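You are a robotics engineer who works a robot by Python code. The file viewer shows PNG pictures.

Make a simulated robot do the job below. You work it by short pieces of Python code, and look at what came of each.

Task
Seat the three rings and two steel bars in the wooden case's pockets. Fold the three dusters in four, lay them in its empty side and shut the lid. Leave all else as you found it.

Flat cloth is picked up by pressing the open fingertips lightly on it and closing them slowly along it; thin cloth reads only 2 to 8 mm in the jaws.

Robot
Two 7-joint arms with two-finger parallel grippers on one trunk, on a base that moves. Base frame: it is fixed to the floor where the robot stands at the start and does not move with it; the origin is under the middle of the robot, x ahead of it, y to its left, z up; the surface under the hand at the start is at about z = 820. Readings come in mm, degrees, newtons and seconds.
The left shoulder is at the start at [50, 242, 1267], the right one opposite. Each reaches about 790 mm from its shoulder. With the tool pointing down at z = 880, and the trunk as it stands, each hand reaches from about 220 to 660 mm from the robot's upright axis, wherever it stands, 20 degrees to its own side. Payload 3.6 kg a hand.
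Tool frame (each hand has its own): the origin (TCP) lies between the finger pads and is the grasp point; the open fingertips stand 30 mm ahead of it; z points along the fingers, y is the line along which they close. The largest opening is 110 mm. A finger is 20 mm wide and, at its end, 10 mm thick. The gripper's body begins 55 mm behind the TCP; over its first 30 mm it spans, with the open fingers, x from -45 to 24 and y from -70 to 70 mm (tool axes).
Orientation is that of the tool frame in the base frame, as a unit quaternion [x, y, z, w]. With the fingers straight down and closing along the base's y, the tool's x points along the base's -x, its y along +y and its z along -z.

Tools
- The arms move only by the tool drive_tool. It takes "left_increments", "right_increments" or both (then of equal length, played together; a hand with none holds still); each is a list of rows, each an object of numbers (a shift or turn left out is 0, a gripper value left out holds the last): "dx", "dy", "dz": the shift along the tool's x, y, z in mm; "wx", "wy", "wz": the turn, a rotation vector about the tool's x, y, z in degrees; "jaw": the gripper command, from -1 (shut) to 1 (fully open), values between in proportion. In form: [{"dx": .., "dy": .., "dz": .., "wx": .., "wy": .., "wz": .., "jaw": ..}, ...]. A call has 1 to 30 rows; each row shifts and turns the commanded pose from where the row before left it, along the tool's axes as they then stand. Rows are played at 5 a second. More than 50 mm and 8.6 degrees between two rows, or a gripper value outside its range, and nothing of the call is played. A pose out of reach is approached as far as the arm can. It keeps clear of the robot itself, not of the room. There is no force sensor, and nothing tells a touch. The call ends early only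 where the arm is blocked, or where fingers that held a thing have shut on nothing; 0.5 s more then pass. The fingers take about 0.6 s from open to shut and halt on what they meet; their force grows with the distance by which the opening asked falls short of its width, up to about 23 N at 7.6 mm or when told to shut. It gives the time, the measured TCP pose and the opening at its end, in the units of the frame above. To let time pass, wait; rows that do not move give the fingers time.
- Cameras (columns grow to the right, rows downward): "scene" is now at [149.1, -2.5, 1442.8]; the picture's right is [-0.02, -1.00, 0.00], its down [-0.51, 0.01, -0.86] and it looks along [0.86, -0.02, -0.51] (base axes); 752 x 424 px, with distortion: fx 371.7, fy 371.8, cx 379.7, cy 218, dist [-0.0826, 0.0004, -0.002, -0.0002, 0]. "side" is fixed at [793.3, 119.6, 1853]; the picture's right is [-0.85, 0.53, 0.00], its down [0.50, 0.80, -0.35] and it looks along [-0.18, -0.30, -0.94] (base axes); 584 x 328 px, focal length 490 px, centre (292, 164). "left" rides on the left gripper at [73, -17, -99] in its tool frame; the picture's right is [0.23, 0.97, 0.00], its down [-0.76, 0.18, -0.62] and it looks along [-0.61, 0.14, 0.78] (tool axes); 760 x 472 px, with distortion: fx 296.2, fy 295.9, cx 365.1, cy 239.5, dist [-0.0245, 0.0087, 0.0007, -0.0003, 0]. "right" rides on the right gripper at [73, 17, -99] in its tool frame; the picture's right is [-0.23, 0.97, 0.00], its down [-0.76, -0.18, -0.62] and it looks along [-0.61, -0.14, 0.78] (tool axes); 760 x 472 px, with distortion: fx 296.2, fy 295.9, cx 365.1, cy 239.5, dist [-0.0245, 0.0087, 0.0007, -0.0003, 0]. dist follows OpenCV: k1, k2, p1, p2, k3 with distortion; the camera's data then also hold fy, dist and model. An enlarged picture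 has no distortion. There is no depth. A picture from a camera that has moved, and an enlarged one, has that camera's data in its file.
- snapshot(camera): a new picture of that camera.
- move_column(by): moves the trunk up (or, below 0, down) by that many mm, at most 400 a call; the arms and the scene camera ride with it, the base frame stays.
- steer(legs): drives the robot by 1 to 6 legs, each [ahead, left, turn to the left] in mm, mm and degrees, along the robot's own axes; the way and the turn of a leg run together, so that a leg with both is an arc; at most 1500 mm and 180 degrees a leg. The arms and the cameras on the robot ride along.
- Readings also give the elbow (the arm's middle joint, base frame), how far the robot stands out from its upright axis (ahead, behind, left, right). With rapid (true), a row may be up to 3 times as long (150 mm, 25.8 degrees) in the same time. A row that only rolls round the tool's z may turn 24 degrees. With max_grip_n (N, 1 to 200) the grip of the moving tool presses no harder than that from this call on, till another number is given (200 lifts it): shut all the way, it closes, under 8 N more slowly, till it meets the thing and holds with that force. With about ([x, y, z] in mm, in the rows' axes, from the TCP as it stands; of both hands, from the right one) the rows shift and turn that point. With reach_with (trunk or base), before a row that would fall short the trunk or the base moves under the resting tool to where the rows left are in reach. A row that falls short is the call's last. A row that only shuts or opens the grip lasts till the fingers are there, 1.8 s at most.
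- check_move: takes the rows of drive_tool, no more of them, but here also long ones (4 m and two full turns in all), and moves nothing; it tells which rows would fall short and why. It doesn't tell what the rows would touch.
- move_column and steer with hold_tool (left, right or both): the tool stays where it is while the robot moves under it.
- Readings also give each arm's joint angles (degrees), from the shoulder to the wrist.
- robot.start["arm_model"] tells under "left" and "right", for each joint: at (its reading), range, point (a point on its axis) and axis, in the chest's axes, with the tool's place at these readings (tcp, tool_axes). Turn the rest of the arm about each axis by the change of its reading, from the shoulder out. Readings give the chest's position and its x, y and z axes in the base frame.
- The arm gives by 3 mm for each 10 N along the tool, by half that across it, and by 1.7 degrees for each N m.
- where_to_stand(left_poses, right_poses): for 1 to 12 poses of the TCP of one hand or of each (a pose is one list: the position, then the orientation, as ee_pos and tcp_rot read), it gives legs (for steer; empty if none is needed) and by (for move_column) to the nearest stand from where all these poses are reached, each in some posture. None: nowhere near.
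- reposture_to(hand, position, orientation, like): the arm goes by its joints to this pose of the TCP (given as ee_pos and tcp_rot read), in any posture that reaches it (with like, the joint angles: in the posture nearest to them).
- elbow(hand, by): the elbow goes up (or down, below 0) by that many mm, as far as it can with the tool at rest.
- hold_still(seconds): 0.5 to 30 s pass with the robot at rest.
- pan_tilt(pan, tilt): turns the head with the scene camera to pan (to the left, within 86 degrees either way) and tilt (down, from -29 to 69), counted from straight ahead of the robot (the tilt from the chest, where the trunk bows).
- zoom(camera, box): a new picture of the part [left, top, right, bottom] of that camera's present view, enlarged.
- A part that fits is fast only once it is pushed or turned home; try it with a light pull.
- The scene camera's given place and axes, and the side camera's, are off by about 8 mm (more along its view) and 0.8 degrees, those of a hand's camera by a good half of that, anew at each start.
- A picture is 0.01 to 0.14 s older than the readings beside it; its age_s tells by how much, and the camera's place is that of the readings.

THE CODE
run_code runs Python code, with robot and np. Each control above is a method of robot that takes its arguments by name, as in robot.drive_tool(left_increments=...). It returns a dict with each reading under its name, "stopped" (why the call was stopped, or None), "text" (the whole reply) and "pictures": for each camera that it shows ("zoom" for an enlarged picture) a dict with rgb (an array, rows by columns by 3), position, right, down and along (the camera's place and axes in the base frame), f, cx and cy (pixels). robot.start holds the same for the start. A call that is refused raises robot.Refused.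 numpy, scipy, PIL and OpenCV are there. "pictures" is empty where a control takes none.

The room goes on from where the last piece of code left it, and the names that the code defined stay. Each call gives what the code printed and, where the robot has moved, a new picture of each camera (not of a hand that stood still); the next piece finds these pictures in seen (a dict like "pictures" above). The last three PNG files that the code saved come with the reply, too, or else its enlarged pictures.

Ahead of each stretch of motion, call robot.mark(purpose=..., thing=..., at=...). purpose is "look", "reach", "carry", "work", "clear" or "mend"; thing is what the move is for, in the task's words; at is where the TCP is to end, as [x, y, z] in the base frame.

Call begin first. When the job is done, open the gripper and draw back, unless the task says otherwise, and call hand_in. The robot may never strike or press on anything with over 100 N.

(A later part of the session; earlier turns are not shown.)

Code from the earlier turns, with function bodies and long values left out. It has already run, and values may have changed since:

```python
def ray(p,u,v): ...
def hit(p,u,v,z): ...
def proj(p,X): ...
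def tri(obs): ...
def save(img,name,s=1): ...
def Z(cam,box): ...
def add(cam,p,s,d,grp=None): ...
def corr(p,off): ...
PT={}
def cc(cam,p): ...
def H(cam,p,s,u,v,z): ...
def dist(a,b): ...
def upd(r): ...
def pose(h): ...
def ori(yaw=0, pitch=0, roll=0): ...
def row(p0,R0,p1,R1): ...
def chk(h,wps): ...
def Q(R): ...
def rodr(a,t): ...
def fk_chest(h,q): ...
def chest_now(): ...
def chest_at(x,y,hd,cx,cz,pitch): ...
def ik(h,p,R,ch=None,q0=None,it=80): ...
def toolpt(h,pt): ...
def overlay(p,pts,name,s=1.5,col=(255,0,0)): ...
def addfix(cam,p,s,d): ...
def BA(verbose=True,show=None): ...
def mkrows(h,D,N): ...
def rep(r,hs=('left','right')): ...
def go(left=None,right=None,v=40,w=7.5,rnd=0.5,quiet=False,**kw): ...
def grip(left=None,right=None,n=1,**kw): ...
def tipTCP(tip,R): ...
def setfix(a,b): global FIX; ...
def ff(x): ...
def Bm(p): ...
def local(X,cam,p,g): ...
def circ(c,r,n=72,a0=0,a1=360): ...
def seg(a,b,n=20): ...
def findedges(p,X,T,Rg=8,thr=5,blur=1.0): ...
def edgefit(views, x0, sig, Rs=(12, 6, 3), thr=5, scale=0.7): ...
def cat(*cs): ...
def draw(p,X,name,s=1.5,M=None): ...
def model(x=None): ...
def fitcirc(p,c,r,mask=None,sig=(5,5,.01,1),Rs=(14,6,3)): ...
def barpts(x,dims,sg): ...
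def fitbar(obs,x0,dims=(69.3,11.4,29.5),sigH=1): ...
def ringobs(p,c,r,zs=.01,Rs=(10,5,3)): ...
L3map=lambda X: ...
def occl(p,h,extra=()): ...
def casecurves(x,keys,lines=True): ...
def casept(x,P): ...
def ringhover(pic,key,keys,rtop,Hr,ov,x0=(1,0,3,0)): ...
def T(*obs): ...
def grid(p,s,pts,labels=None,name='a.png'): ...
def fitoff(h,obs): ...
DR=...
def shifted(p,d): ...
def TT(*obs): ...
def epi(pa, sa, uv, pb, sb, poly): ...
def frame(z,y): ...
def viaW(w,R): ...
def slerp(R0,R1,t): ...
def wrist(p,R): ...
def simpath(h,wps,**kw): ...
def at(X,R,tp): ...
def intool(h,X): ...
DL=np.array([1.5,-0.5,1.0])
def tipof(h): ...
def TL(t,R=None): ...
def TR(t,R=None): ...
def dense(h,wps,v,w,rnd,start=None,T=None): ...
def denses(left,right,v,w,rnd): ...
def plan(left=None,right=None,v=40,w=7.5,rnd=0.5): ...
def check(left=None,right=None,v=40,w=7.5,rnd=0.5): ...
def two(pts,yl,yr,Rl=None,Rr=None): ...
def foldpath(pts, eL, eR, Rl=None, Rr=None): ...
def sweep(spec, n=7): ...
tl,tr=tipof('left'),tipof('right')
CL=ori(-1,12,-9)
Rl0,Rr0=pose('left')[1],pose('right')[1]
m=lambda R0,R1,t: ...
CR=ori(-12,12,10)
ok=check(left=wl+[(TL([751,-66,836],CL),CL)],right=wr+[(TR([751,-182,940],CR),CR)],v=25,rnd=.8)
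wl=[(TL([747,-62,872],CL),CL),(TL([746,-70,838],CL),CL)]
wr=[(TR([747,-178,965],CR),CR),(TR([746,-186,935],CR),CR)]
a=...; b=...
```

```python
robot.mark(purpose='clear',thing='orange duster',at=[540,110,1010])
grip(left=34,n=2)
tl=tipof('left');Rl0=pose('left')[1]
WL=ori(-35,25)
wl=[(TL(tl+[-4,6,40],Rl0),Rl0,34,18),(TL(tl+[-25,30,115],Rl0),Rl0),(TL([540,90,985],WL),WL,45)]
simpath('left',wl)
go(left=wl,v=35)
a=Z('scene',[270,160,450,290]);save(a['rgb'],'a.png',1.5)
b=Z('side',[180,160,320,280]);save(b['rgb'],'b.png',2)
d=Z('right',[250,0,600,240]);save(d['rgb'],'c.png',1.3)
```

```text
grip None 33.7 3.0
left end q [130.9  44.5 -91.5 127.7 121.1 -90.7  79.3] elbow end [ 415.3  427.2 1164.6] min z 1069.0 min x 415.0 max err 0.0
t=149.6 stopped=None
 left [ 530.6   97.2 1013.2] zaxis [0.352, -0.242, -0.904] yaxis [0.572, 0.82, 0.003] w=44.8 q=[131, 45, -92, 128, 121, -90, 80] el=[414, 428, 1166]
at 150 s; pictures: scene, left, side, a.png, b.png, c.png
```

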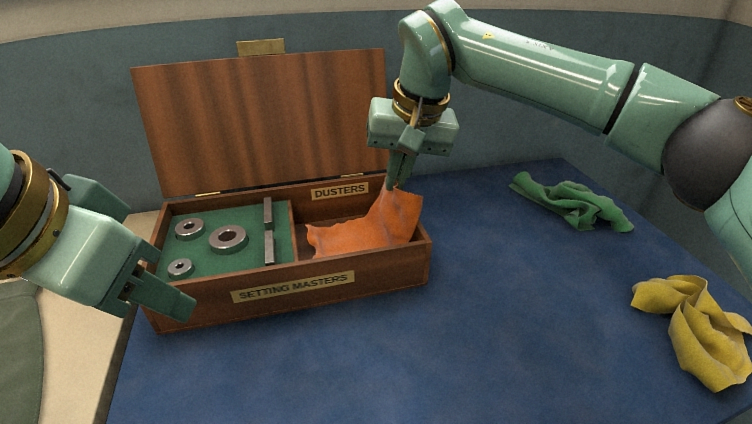

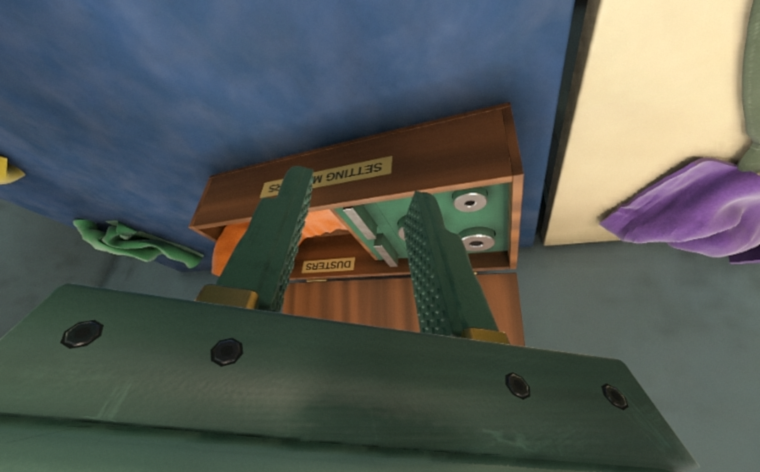

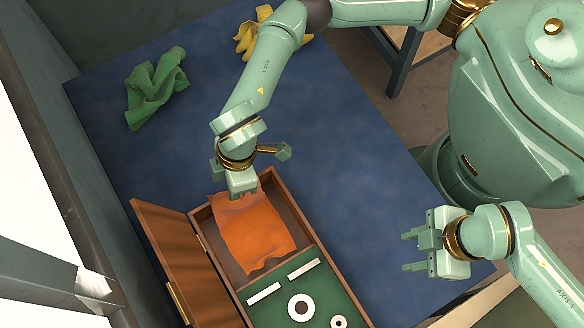

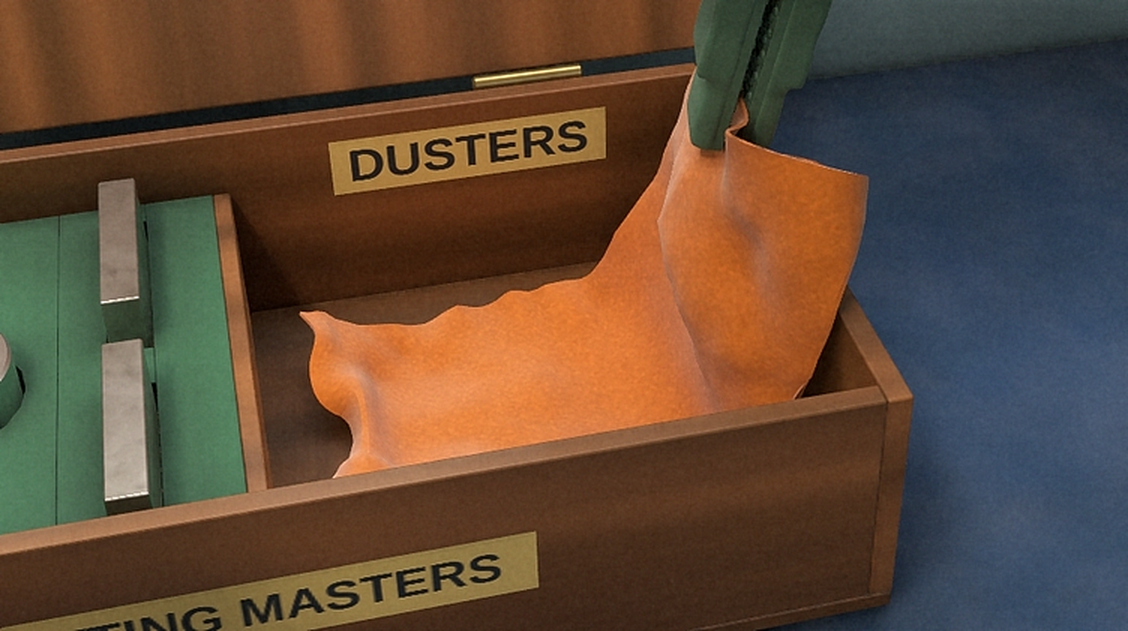

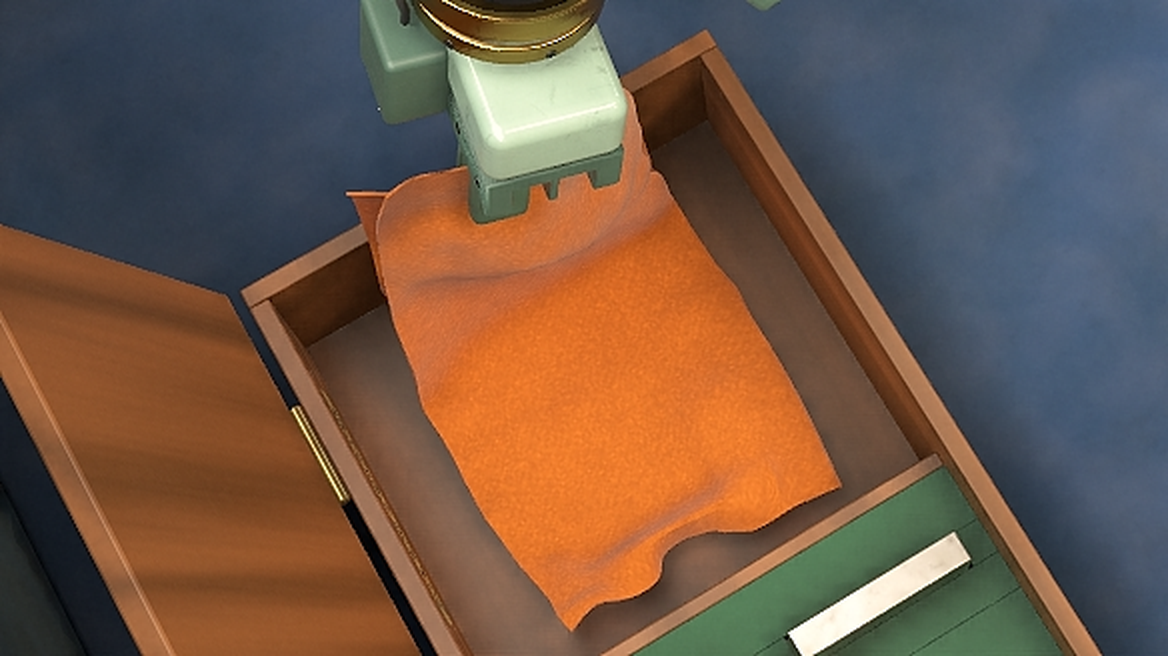

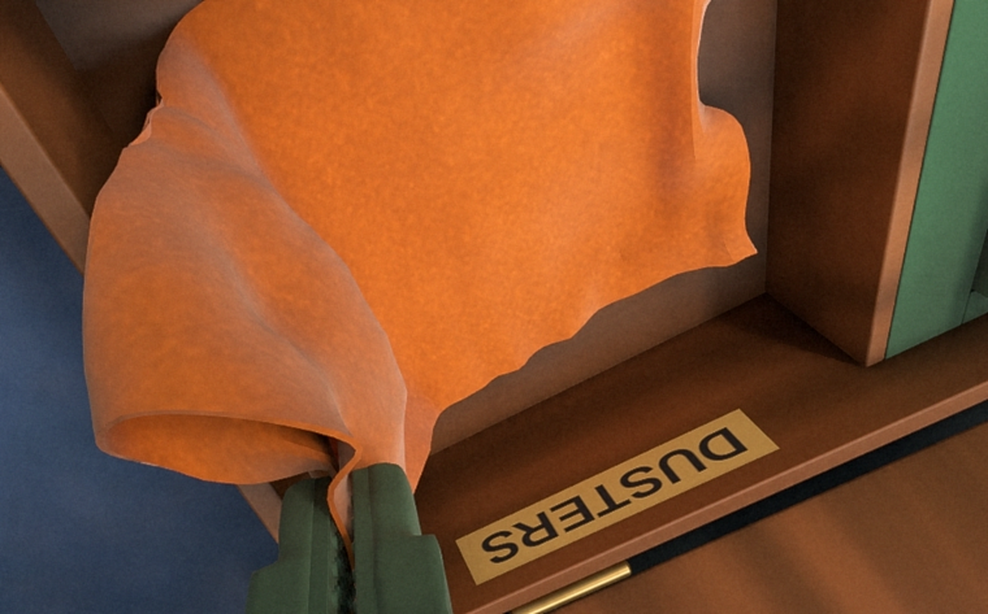

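```python
print([H('side',b,2,u,v,833) for u,v in[(841,488),(571,631),(760,530),(655,583),(660,175),(425,410)]])
R1=ori(-8,12,2);R2=ori(-3,11,-8)
wr=[(TR([746,-140,925],R1),R1),(TR([746,-88,893],R2),R2),(TR([746,-58,868],R2),R2),(TR([746,-66,846],R2),R2,None,8)]
simpath('right',wr)
if check(right=wr,v=15,rnd=.7):
    robot.mark(purpose='work',thing='orange duster',at=wr[-1][0].tolist())
    go(right=wr,v=15,rnd=.7)
    a=Z('scene',[270,160,450,290]);save(a['rgb'],'a.png',1.5)
    b=Z('side',[180,160,320,280]);save(b['rgb'],'b.png',2)
```

```text
[array([683.7, -43.2, 833. ]), array([799.7, -51.3, 833. ]), array([718.8, -46. , 833. ]), array([763.4, -49.9, 833. ]), array([ 678.3, -189.3,  833. ]), array([ 805.5, -155.2,  833. ])]
right end q [ 109.3   -2.  -100.2   47.  -125.4  101.2 -160. ] elbow end [ 482.4 -217.5 1077. ] min z 1077.0 min x 454.0 max err 0.0
17 rows: every row is in reach
t=153.2 stopped=None
 right [736.5 -57.9 871.3] zaxis [0.184, -0.143, -0.972] yaxis [0.077, 0.988, -0.131] w=3.0 q=[110, -2, -101, 48, -124, 100, -159] el=[482, -219, 1080]
at 153 s; pictures: scene, right, side, a.png, b.png
```

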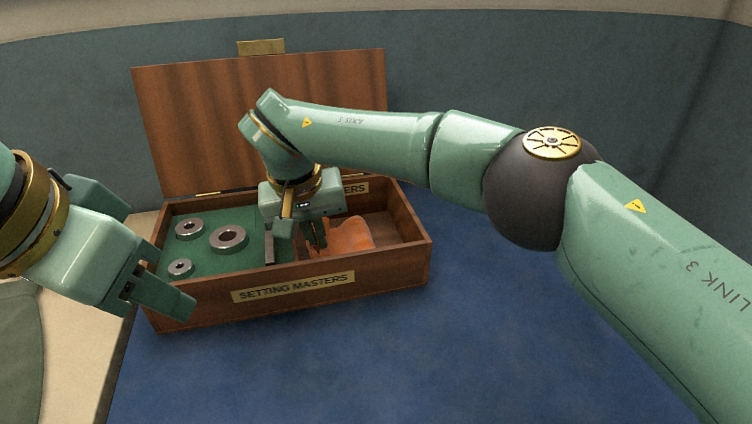

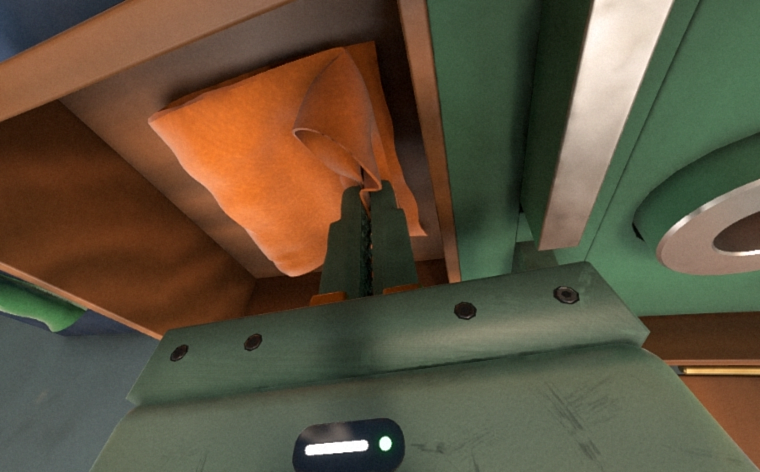

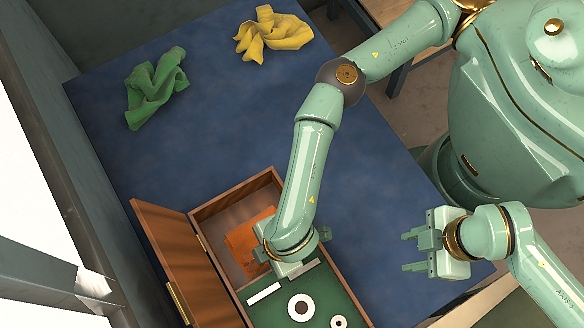

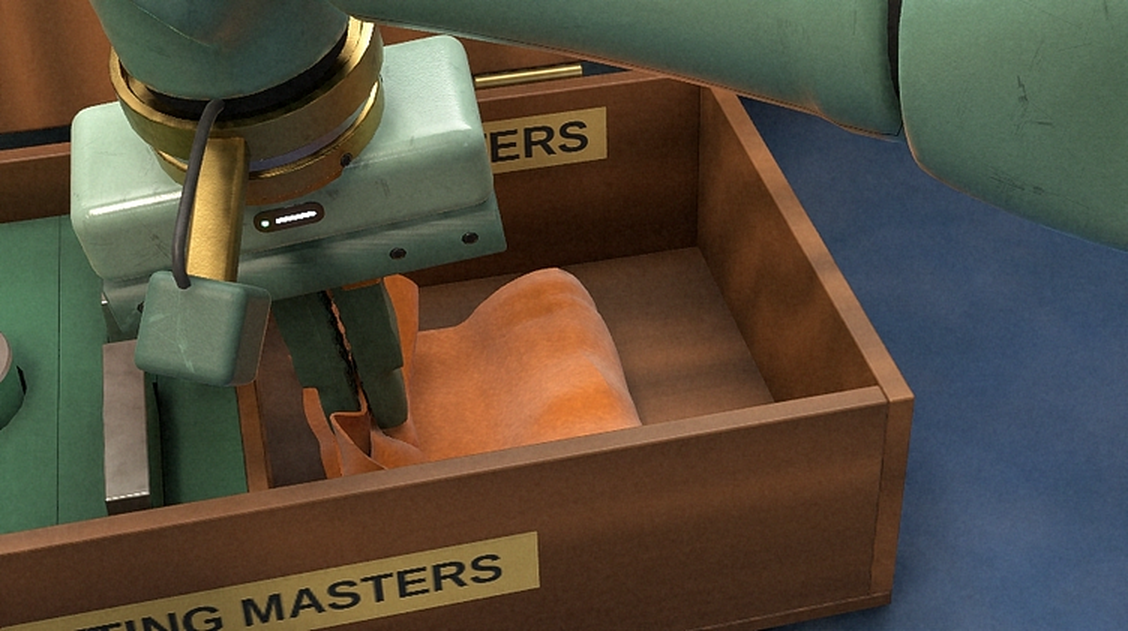

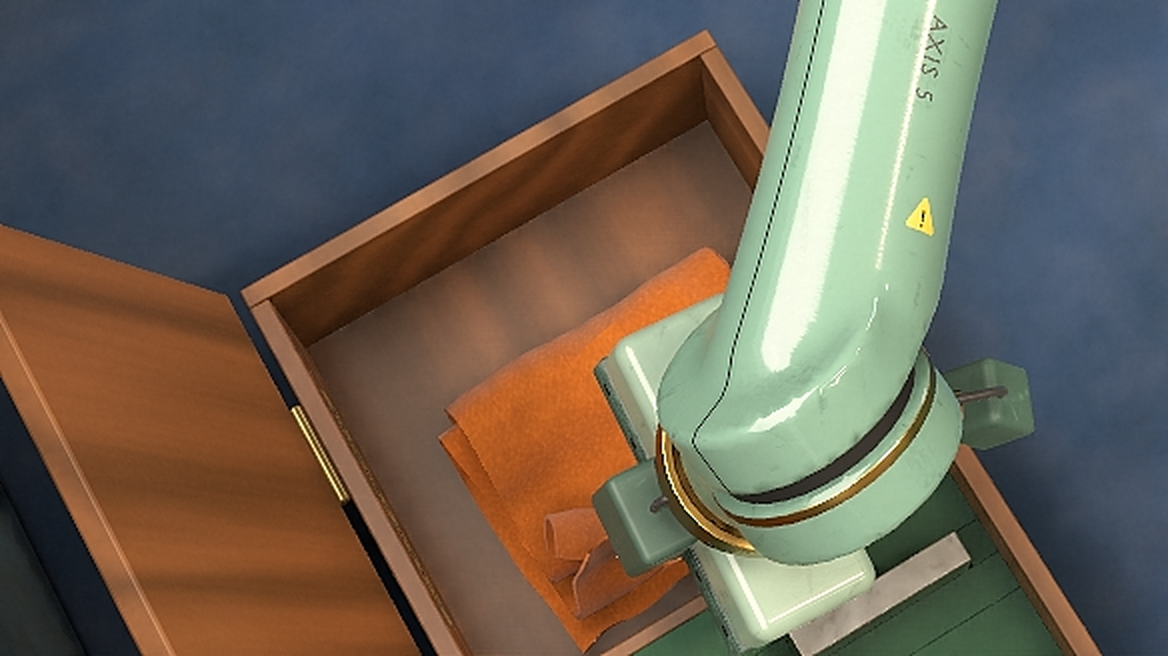

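```python
robot.mark(purpose='clear',thing='orange duster',at=(pose('right')[0]+[0,10,70]).tolist())
grip(right=22,n=2)
a=Z('scene',[270,160,450,290]);save(a['rgb'],'a.png',1.3)
b=Z('side',[180,160,320,280]);save(b['rgb'],'b.png',1.7)
d=Z('right',[130,20,480,290]);save(d['rgb'],'c.png',1.3)
```

```text
grip None 44.8 21.8
at 159 s; pictures: scene, right, side, a.png, b.png, c.png
```

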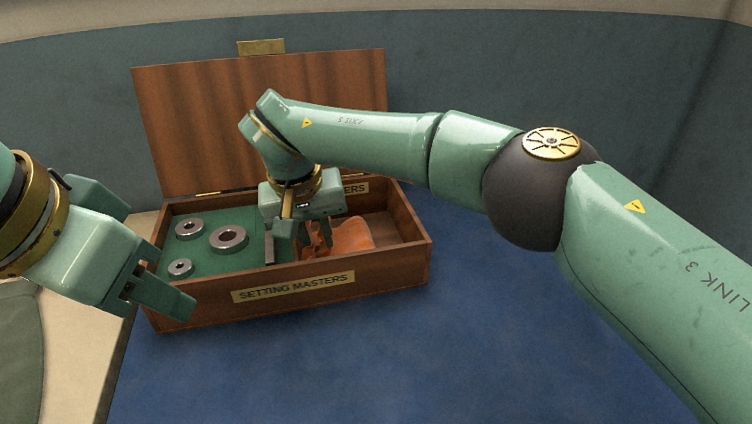

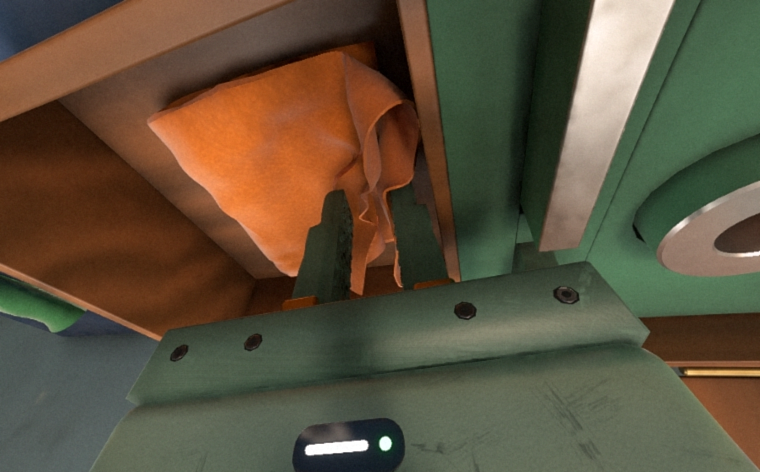

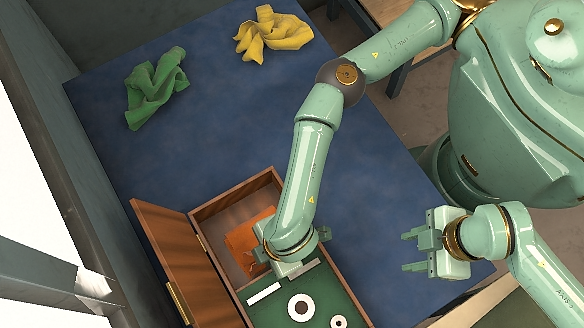

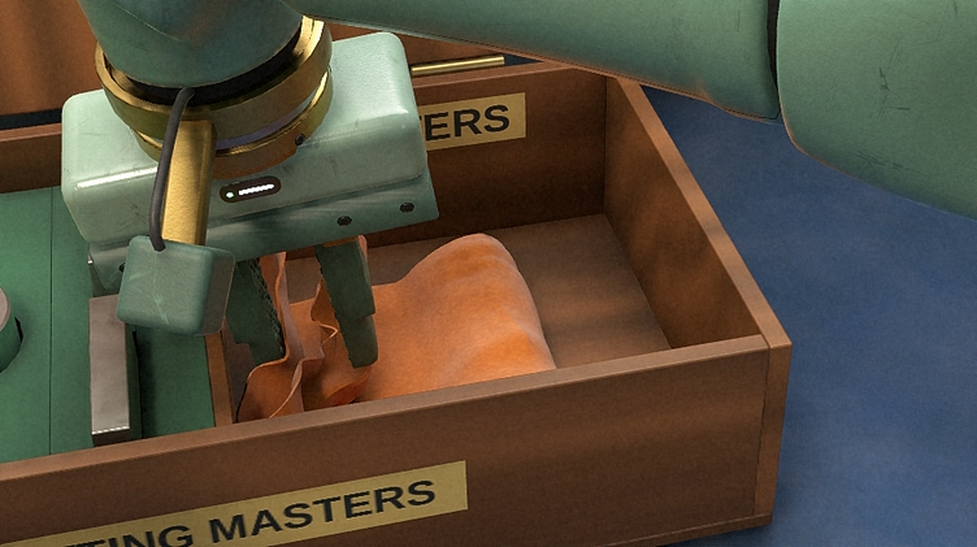

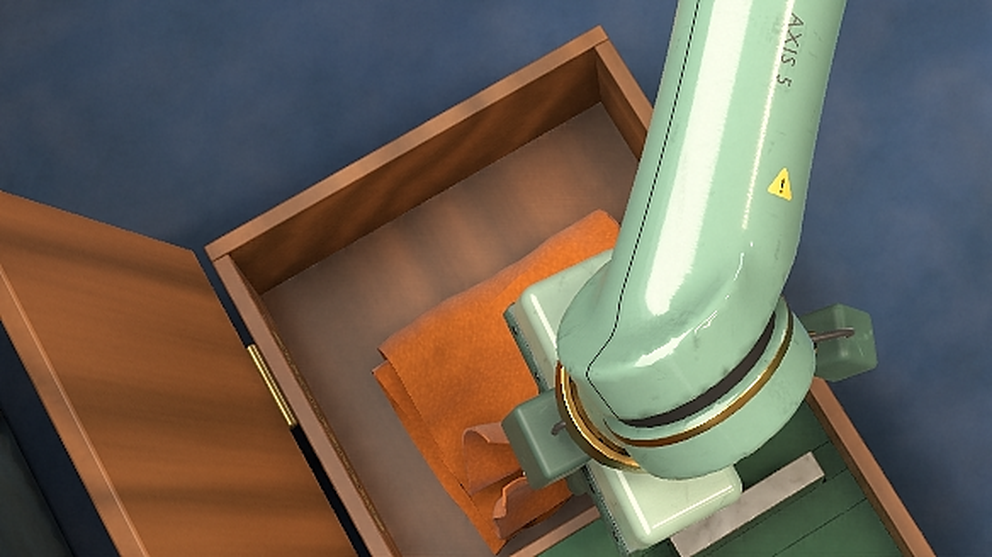

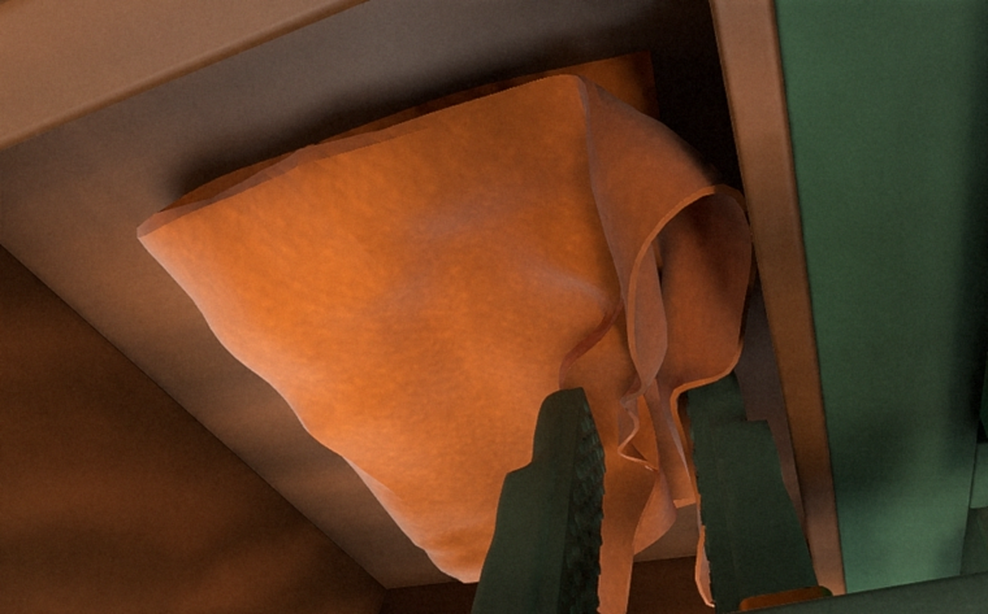

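```python
tr=tipof('right');R0=pose('right')[1];R3=ori(-8,14,0)
wr=[(TR(tr+[0,3,14],R0),R0,None,8),(TR(tr+[0,10,28],R0),R0,None,8),(TR(tr+[0,24,44],R0),R0,None,10),(TR(tr+[-10,15,85],R0),R0,None,20),(TR([690,-150,965],R3),R3,40)]
if check(right=wr,v=30,rnd=.5):
    go(right=wr,v=30,rnd=.5)
    a=Z('scene',[270,160,450,290]);save(a['rgb'],'a.png',1.3)
    b=Z('side',[180,160,320,280]);save(b['rgb'],'b.png',1.7)
    d=Z('right',[300,100,620,320]);save(d['rgb'],'c.png',1.3)
```

```text
15 rows: every row is in reach
t=162.4 stopped=None
 right [ 677.7 -145.5  990.7] zaxis [0.246, -0.037, -0.969] yaxis [0.137, 0.991, -0.003] w=38.9 q=[122, 25, -94, 84, -123, 107, -150] el=[450, -362, 1145]
at 162 s; pictures: scene, right, side, a.png, b.png, c.png
```

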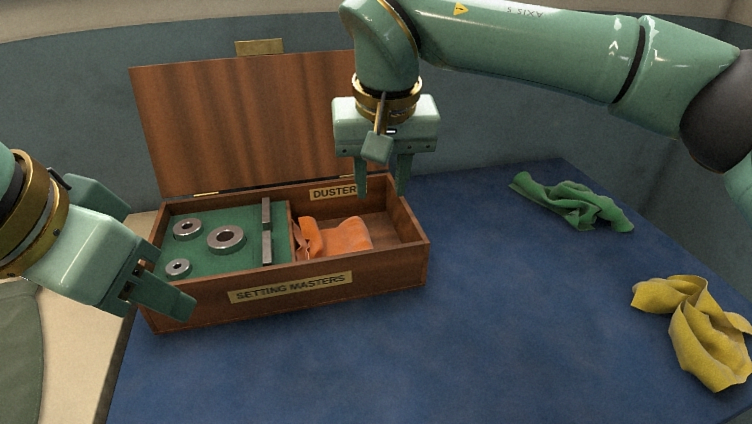

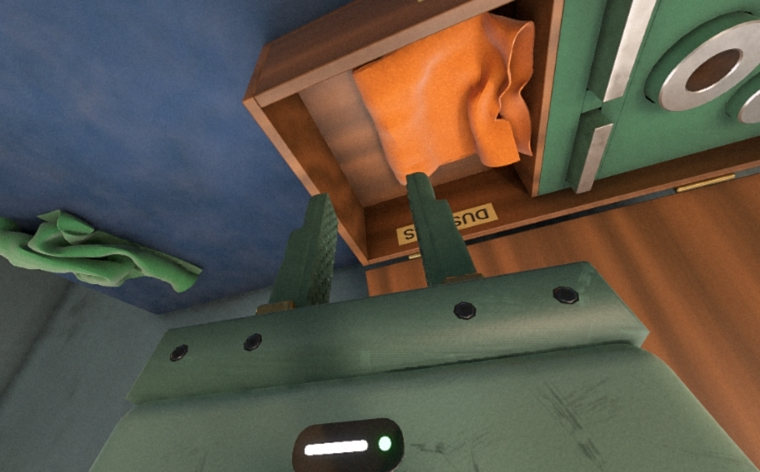

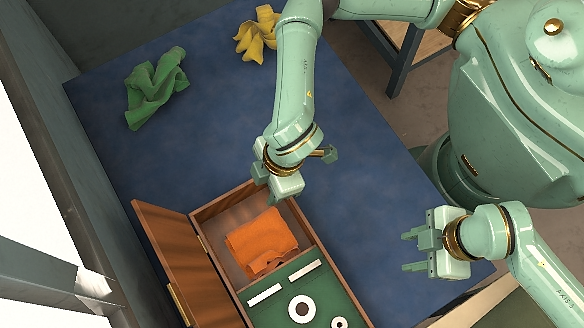

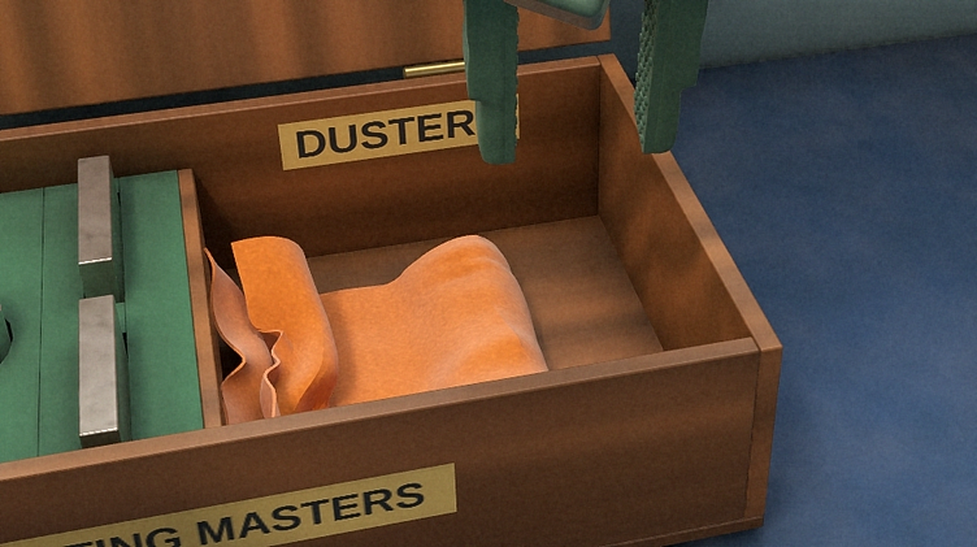

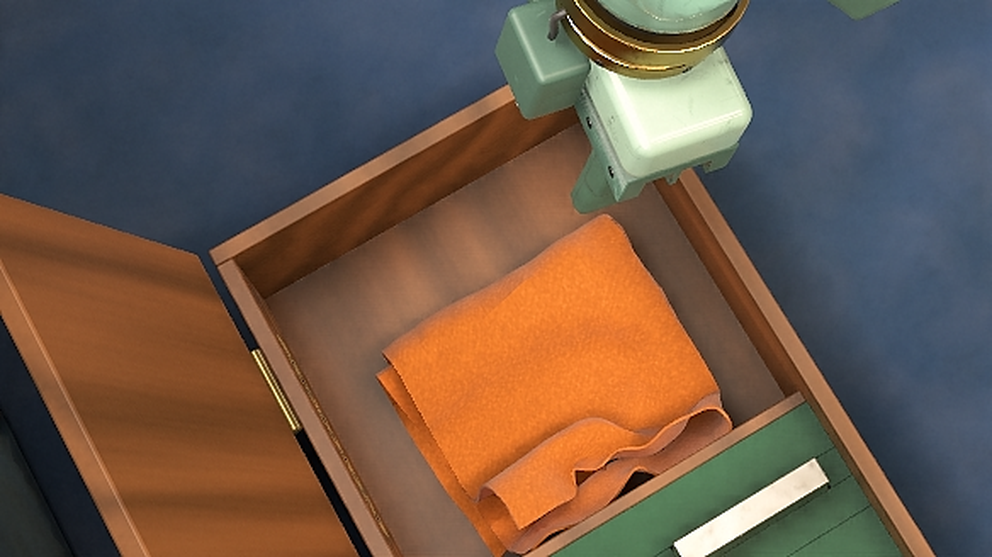

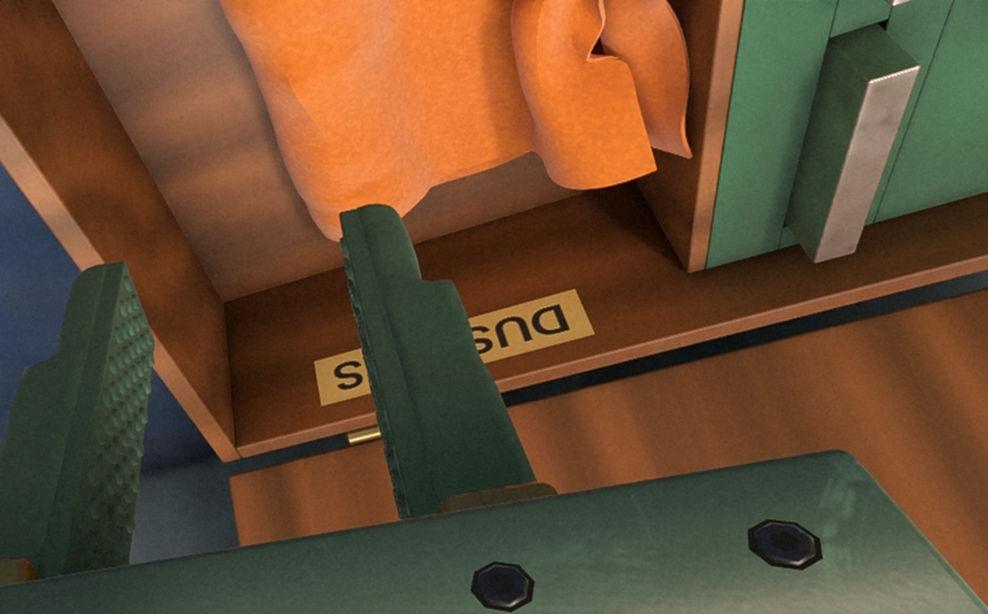

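```python
print('case corners now',H('side',b,1.7,209,253,905.3),PT['rBR'])
b2=Z('side',[215,215,305,290]);save(b2['rgb'],'b.png',2)
a2=Z('scene',[280,195,390,275]);save(a2['rgb'],'a.png',1.5)
d2=Z('right',[400,0,600,190]);save(d2['rgb'],'c.png',1.5)
sn_=seen['side'];print('FR',H('side',sn_,1,274,166.5,905.3),PT['rFR'])
```

```text
case corners now [ 840.6 -207.6  905.3] [ 840.9 -211.   905.3]
FR [ 639.9 -204.1  905.3] [ 641.4 -207.9  905.3]
at 162 s; pictures: b.png, a.png, c.png
```

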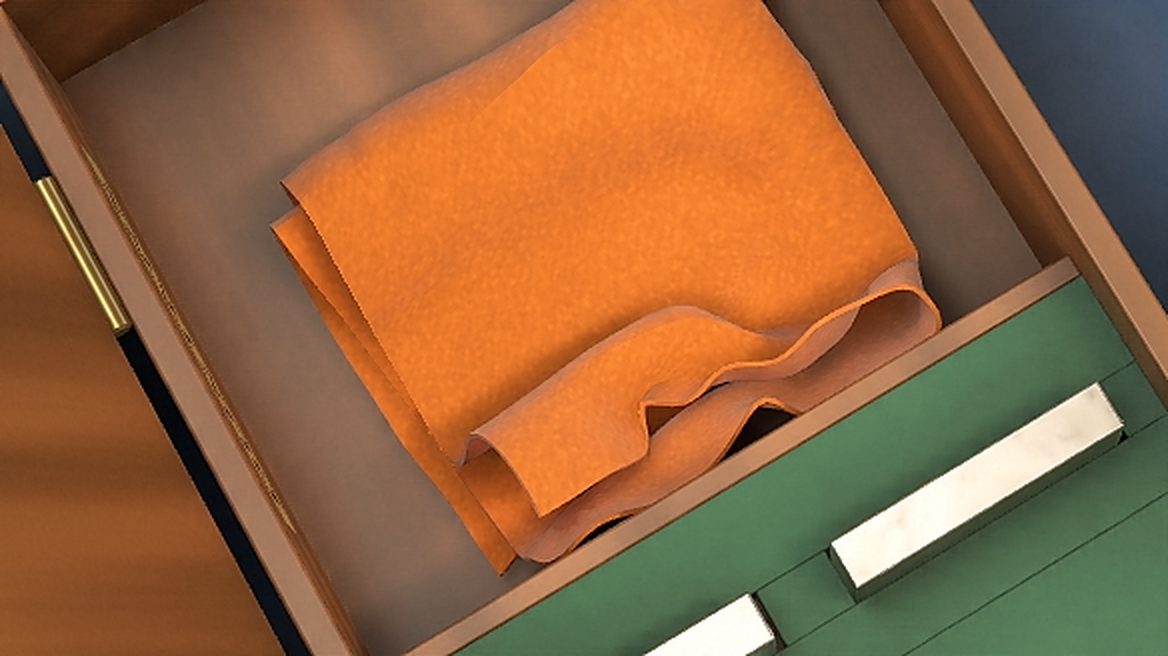

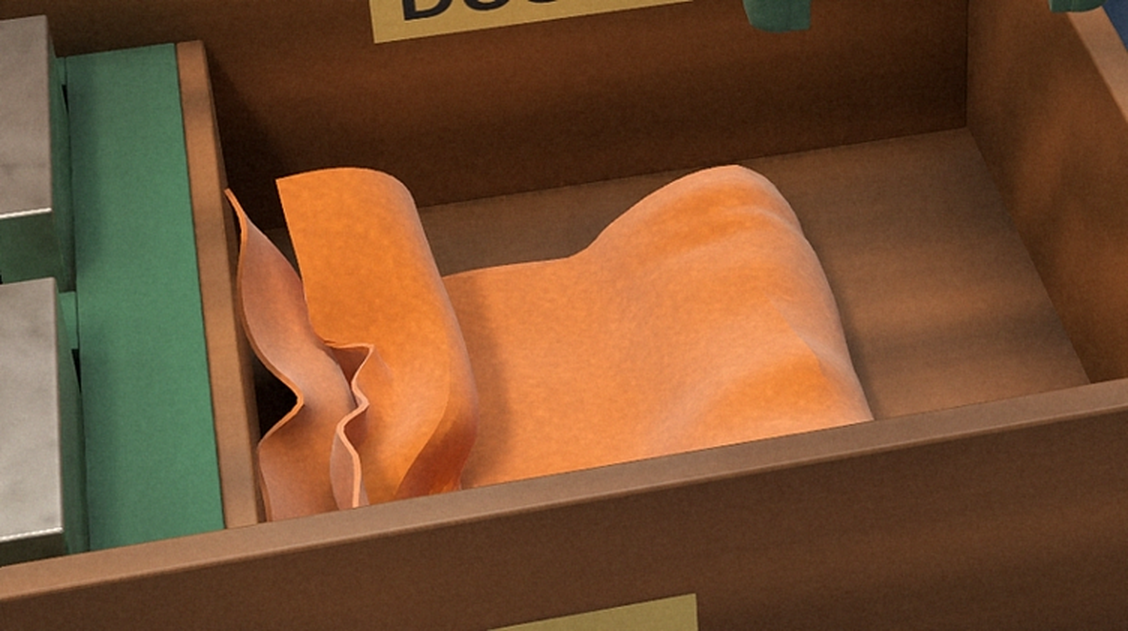

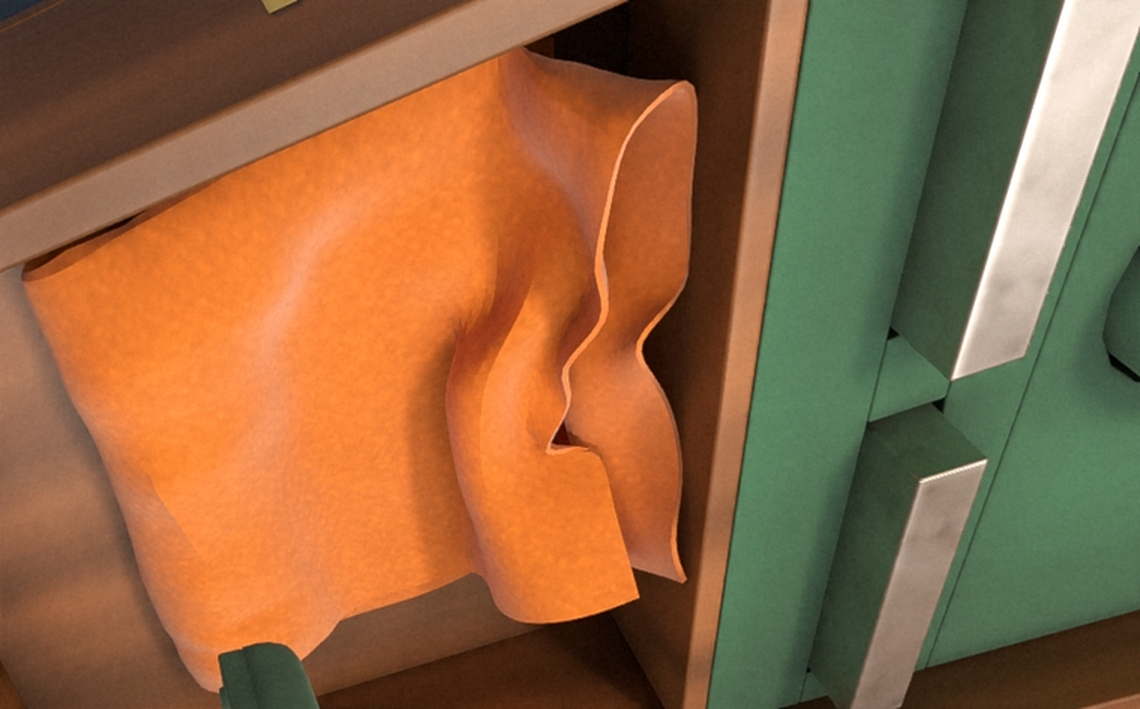

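```python
A,B,D=cc('scene',a2),cc('side',b2),shifted(cc('right',d2),-DR)
print('top far',TT((A,1.5,277,179),(D,1.5,638,597),(B,2,538,517)))
print('2nd far',TT((A,1.5,226,188),(D,1.5,686,582)))
print('near loop',TT((D,1.5,683,83),(B,2,915,288)))
print('top mid',TT((A,1.5,372,346),(D,1.5,549,450),(B,2,645,403)))
print('2nd mid',TT((A,1.5,301,400),(D,1.5,640,348),(B,2,768,401)))
print('top mid2',TT((A,1.5,340,430),(D,1.5,604,310),(B,2,775,362)))
print('spine far',TT((A,1.5,740,168),(B,2,283,183)),H('side',b2,2,272,227,840))
print('base far',TT((D,1.5,477,572),(B,2,460,465)))
print('lower far corner',H('side',b2,2,501,574,833))
print('divider',H('side',b2,2,1069,257,882),H('side',b2,2,400,655,882))
print('right floor',H('side',b2,2,62,79,829))
```

```text
top far (array([786.1, -39. , 875.6]), [0.7, 0.7, 0.2])
2nd far (array([785.7, -28.7, 875.8]), [0.5, 0.5])
near loop (array([682.2, -36.2, 869.3]), [3.5, 3.5])
top mid (array([751.5, -52. , 856.1]), [0.6, 0.8, 0.6])
2nd mid (array([727.7, -36.2, 865.2]), [0.4, 1.1, 1.2])
top mid2 (array([720.5, -42.6, 861.6]), [1.0, 1.2, 0.4])
spine far (array([ 797.9, -140.4,  852.6]), [2.5, 2.5]) [ 805.4 -138.3  840. ]
base far (array([795.7, -66.2, 837.2]), [0.9, 0.9])
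lower far corner [799.8 -38.9 833. ]
divider [652.  -23.9 882. ] [827.8 -27.8 882. ]
right floor [ 831.7 -200.9  829. ]
at 162 s; pictures: none, as the robot has not moved
```

```python
R4=ori(-6,9,0)
wr=[(TR([738,-102,885],R4),R4,4),(TR([742,-98,850],R4),R4,4,20),(TR([742,-98,837],R4),R4,4,6)]
robot.mark(purpose='mend',thing='orange duster',at=TR([742,-130,837],R4).tolist())
if check(right=wr+[(TR([742,-130,837],R4),)],v=30):
    go(right=wr,v=30);print(tipof('right'))
    d=Z('right',[150,20,520,290]);save(d['rgb'],'c.png',1.3)
```

```text
11 rows: every row is in reach
t=164.5 stopped=None
 right [732.6 -94.2 861.9] zaxis [0.153, -0.016, -0.988] yaxis [0.108, 0.994, 0.0] w=5.5 q=[107, 9, -95, 57, -123, 97, -157] el=[482, -277, 1066]
[741.6 -98.2 836.1]
at 165 s; pictures: scene, right, side, c.png
```

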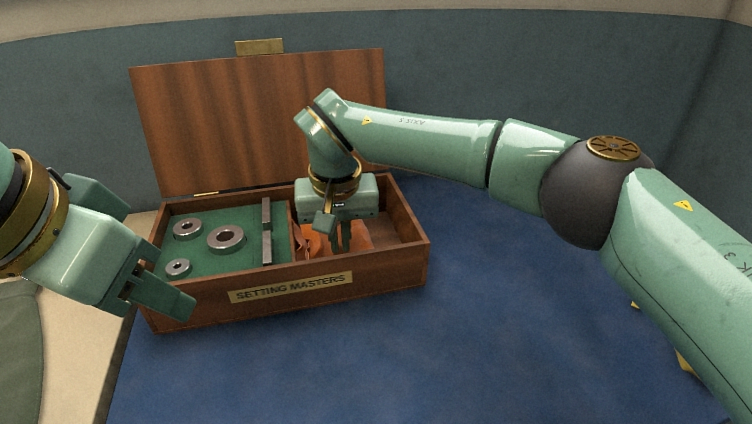

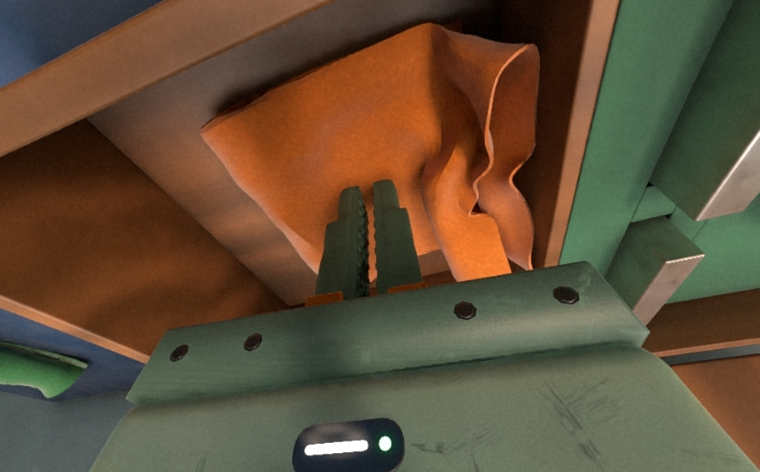

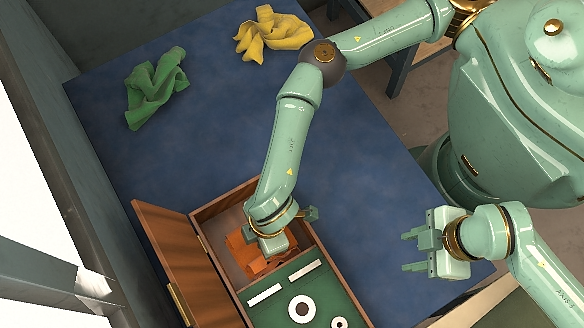

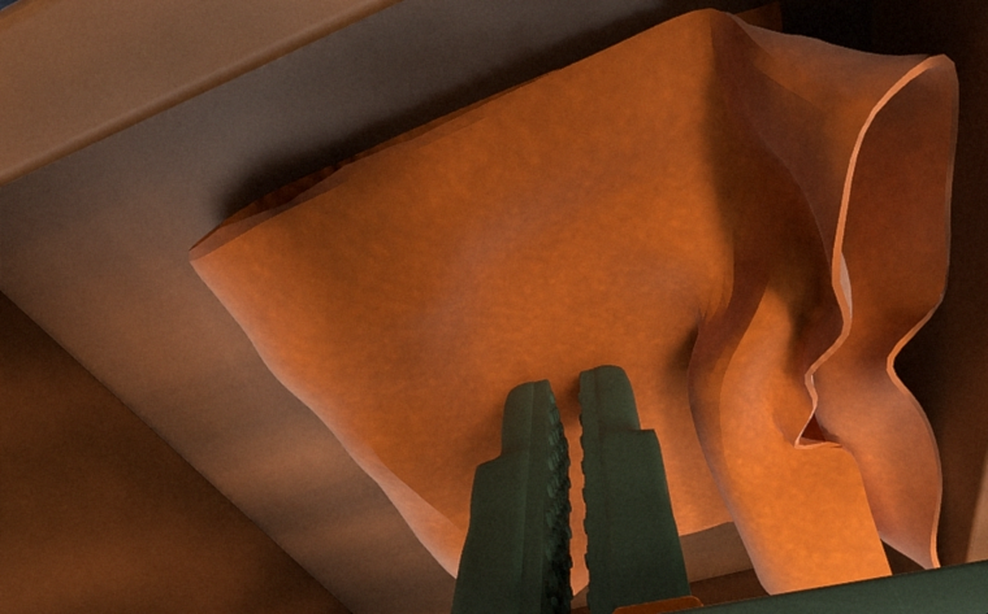

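```python
p0,R0=pose('right')
go(right=[(p0+[0,-31,-0.3],R0)],v=6,rnd=.5);print(tipof('right'))
d=Z('right',[150,0,620,300]);save(d['rgb'],'c.png',1.4)
b2=Z('side',[200,200,310,295]);save(b2['rgb'],'b.png',1.7)
a2=Z('scene',[280,195,400,275]);save(a2['rgb'],'a.png',1.3)
```

```text
t=166.7 stopped=None
 right [ 732.4 -124.9  861.8] zaxis [0.153, -0.016, -0.988] yaxis [0.108, 0.994, 0.0] w=5.5 q=[107, 14, -95, 61, -123, 97, -158] el=[479, -304, 1067]
[ 741.4 -128.9  836. ]
at 167 s; pictures: scene, right, side, c.png, b.png, a.png
```

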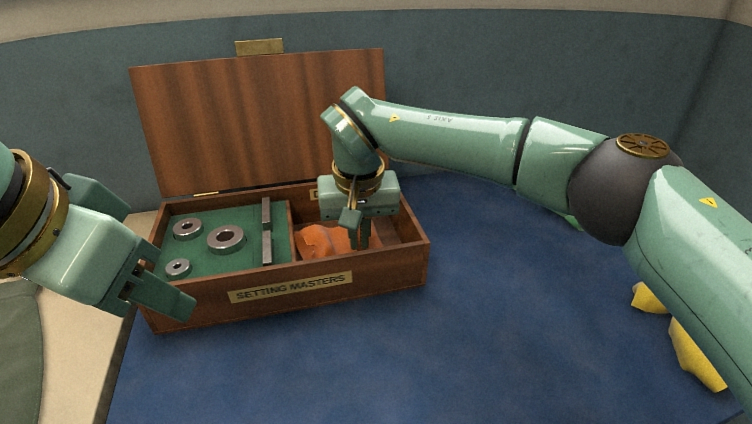

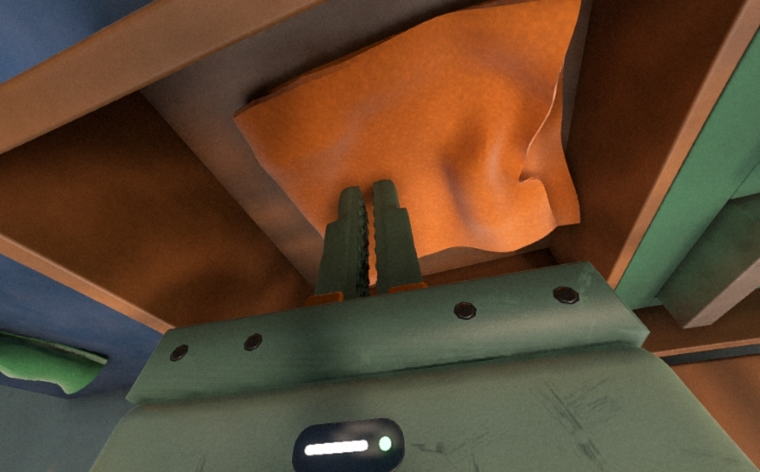

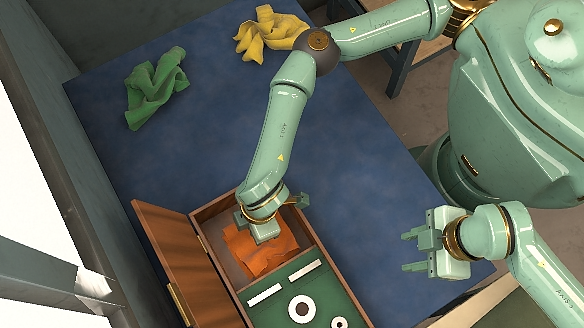

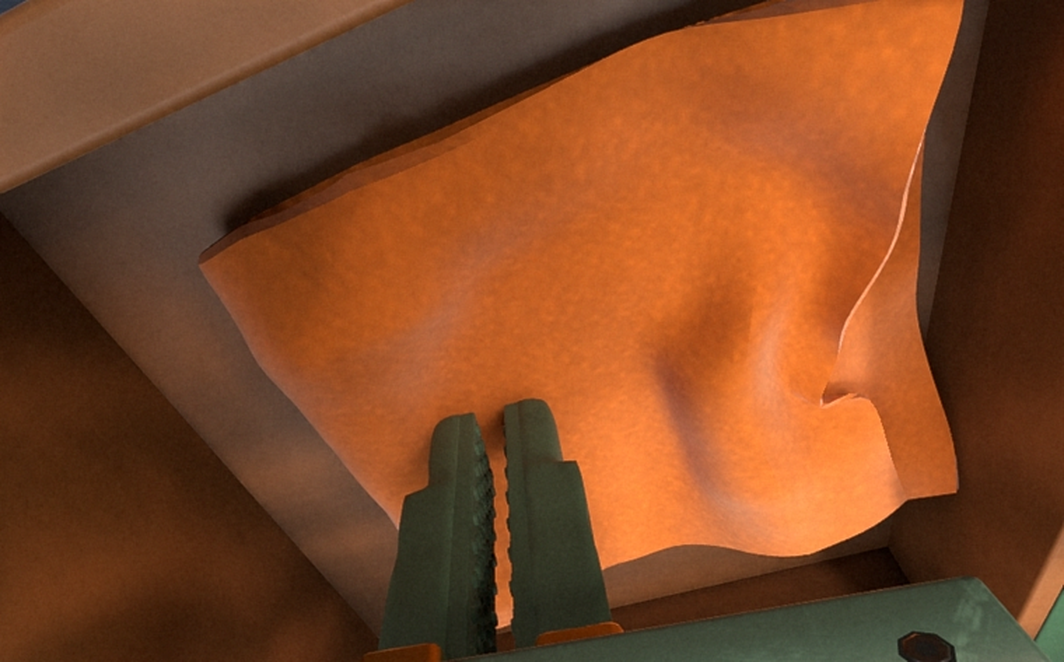

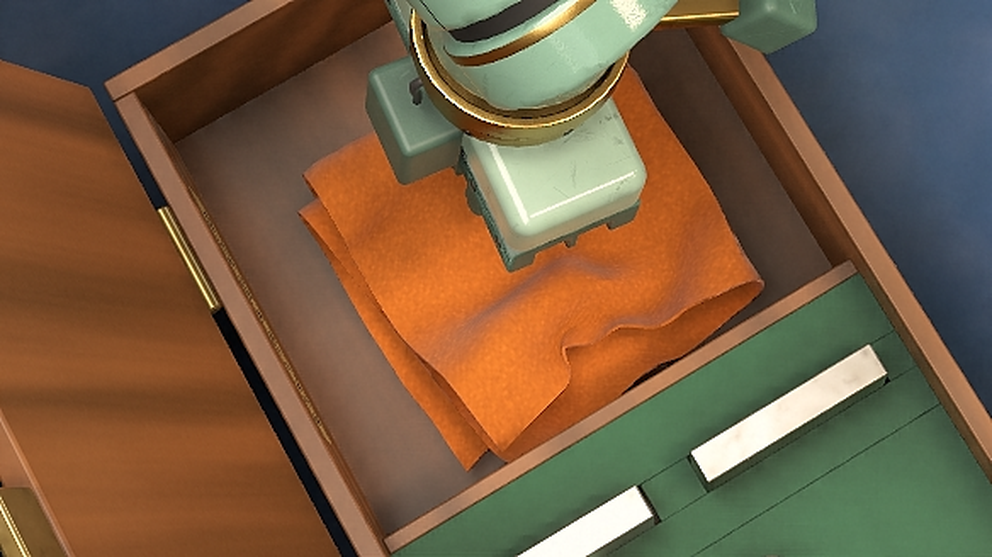

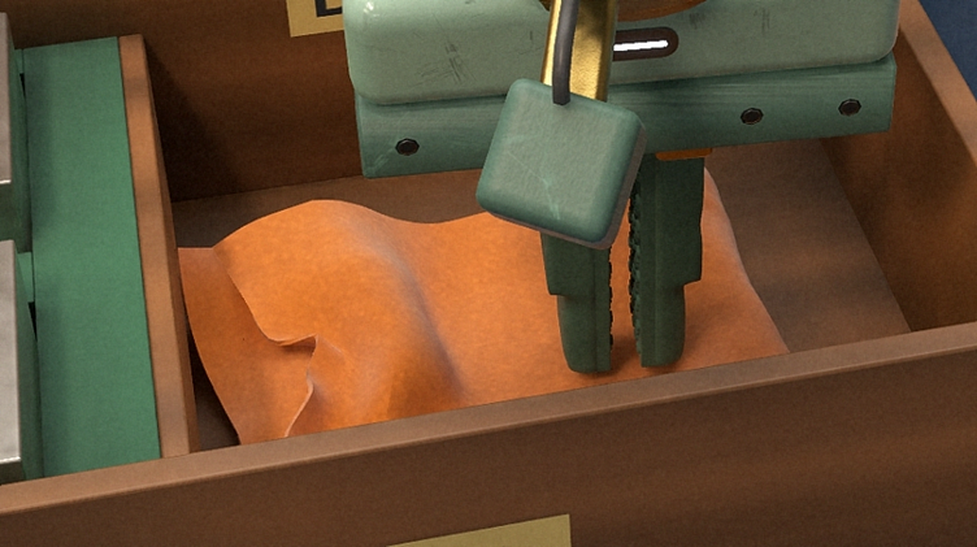

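```python
p0,R0=pose('right')
go(right=[(p0+[0,-14,0],R0,None,6),(p0+[0,-14,12],R0,None,8),(p0+[-8,-22,95],R0,None,30),(TR([620,-290,965],ori(-15,8)),ori(-15,8),30)],v=35,rnd=.35)
b2=Z('side',[195,185,315,290]);save(b2['rgb'],'b.png',2)
a2=Z('scene',[280,195,410,275]);save(a2['rgb'],'a.png',1.5)
```

```text
t=169.9 stopped=None
 right [ 612.3 -284.7  991.5] zaxis [0.13, -0.035, -0.991] yaxis [0.255, 0.967, -0.001] w=28.5 q=[126, 49, -96, 99, -120, 114, -156] el=[375, -471, 1138]
at 170 s; pictures: scene, right, side, b.png, a.png
```

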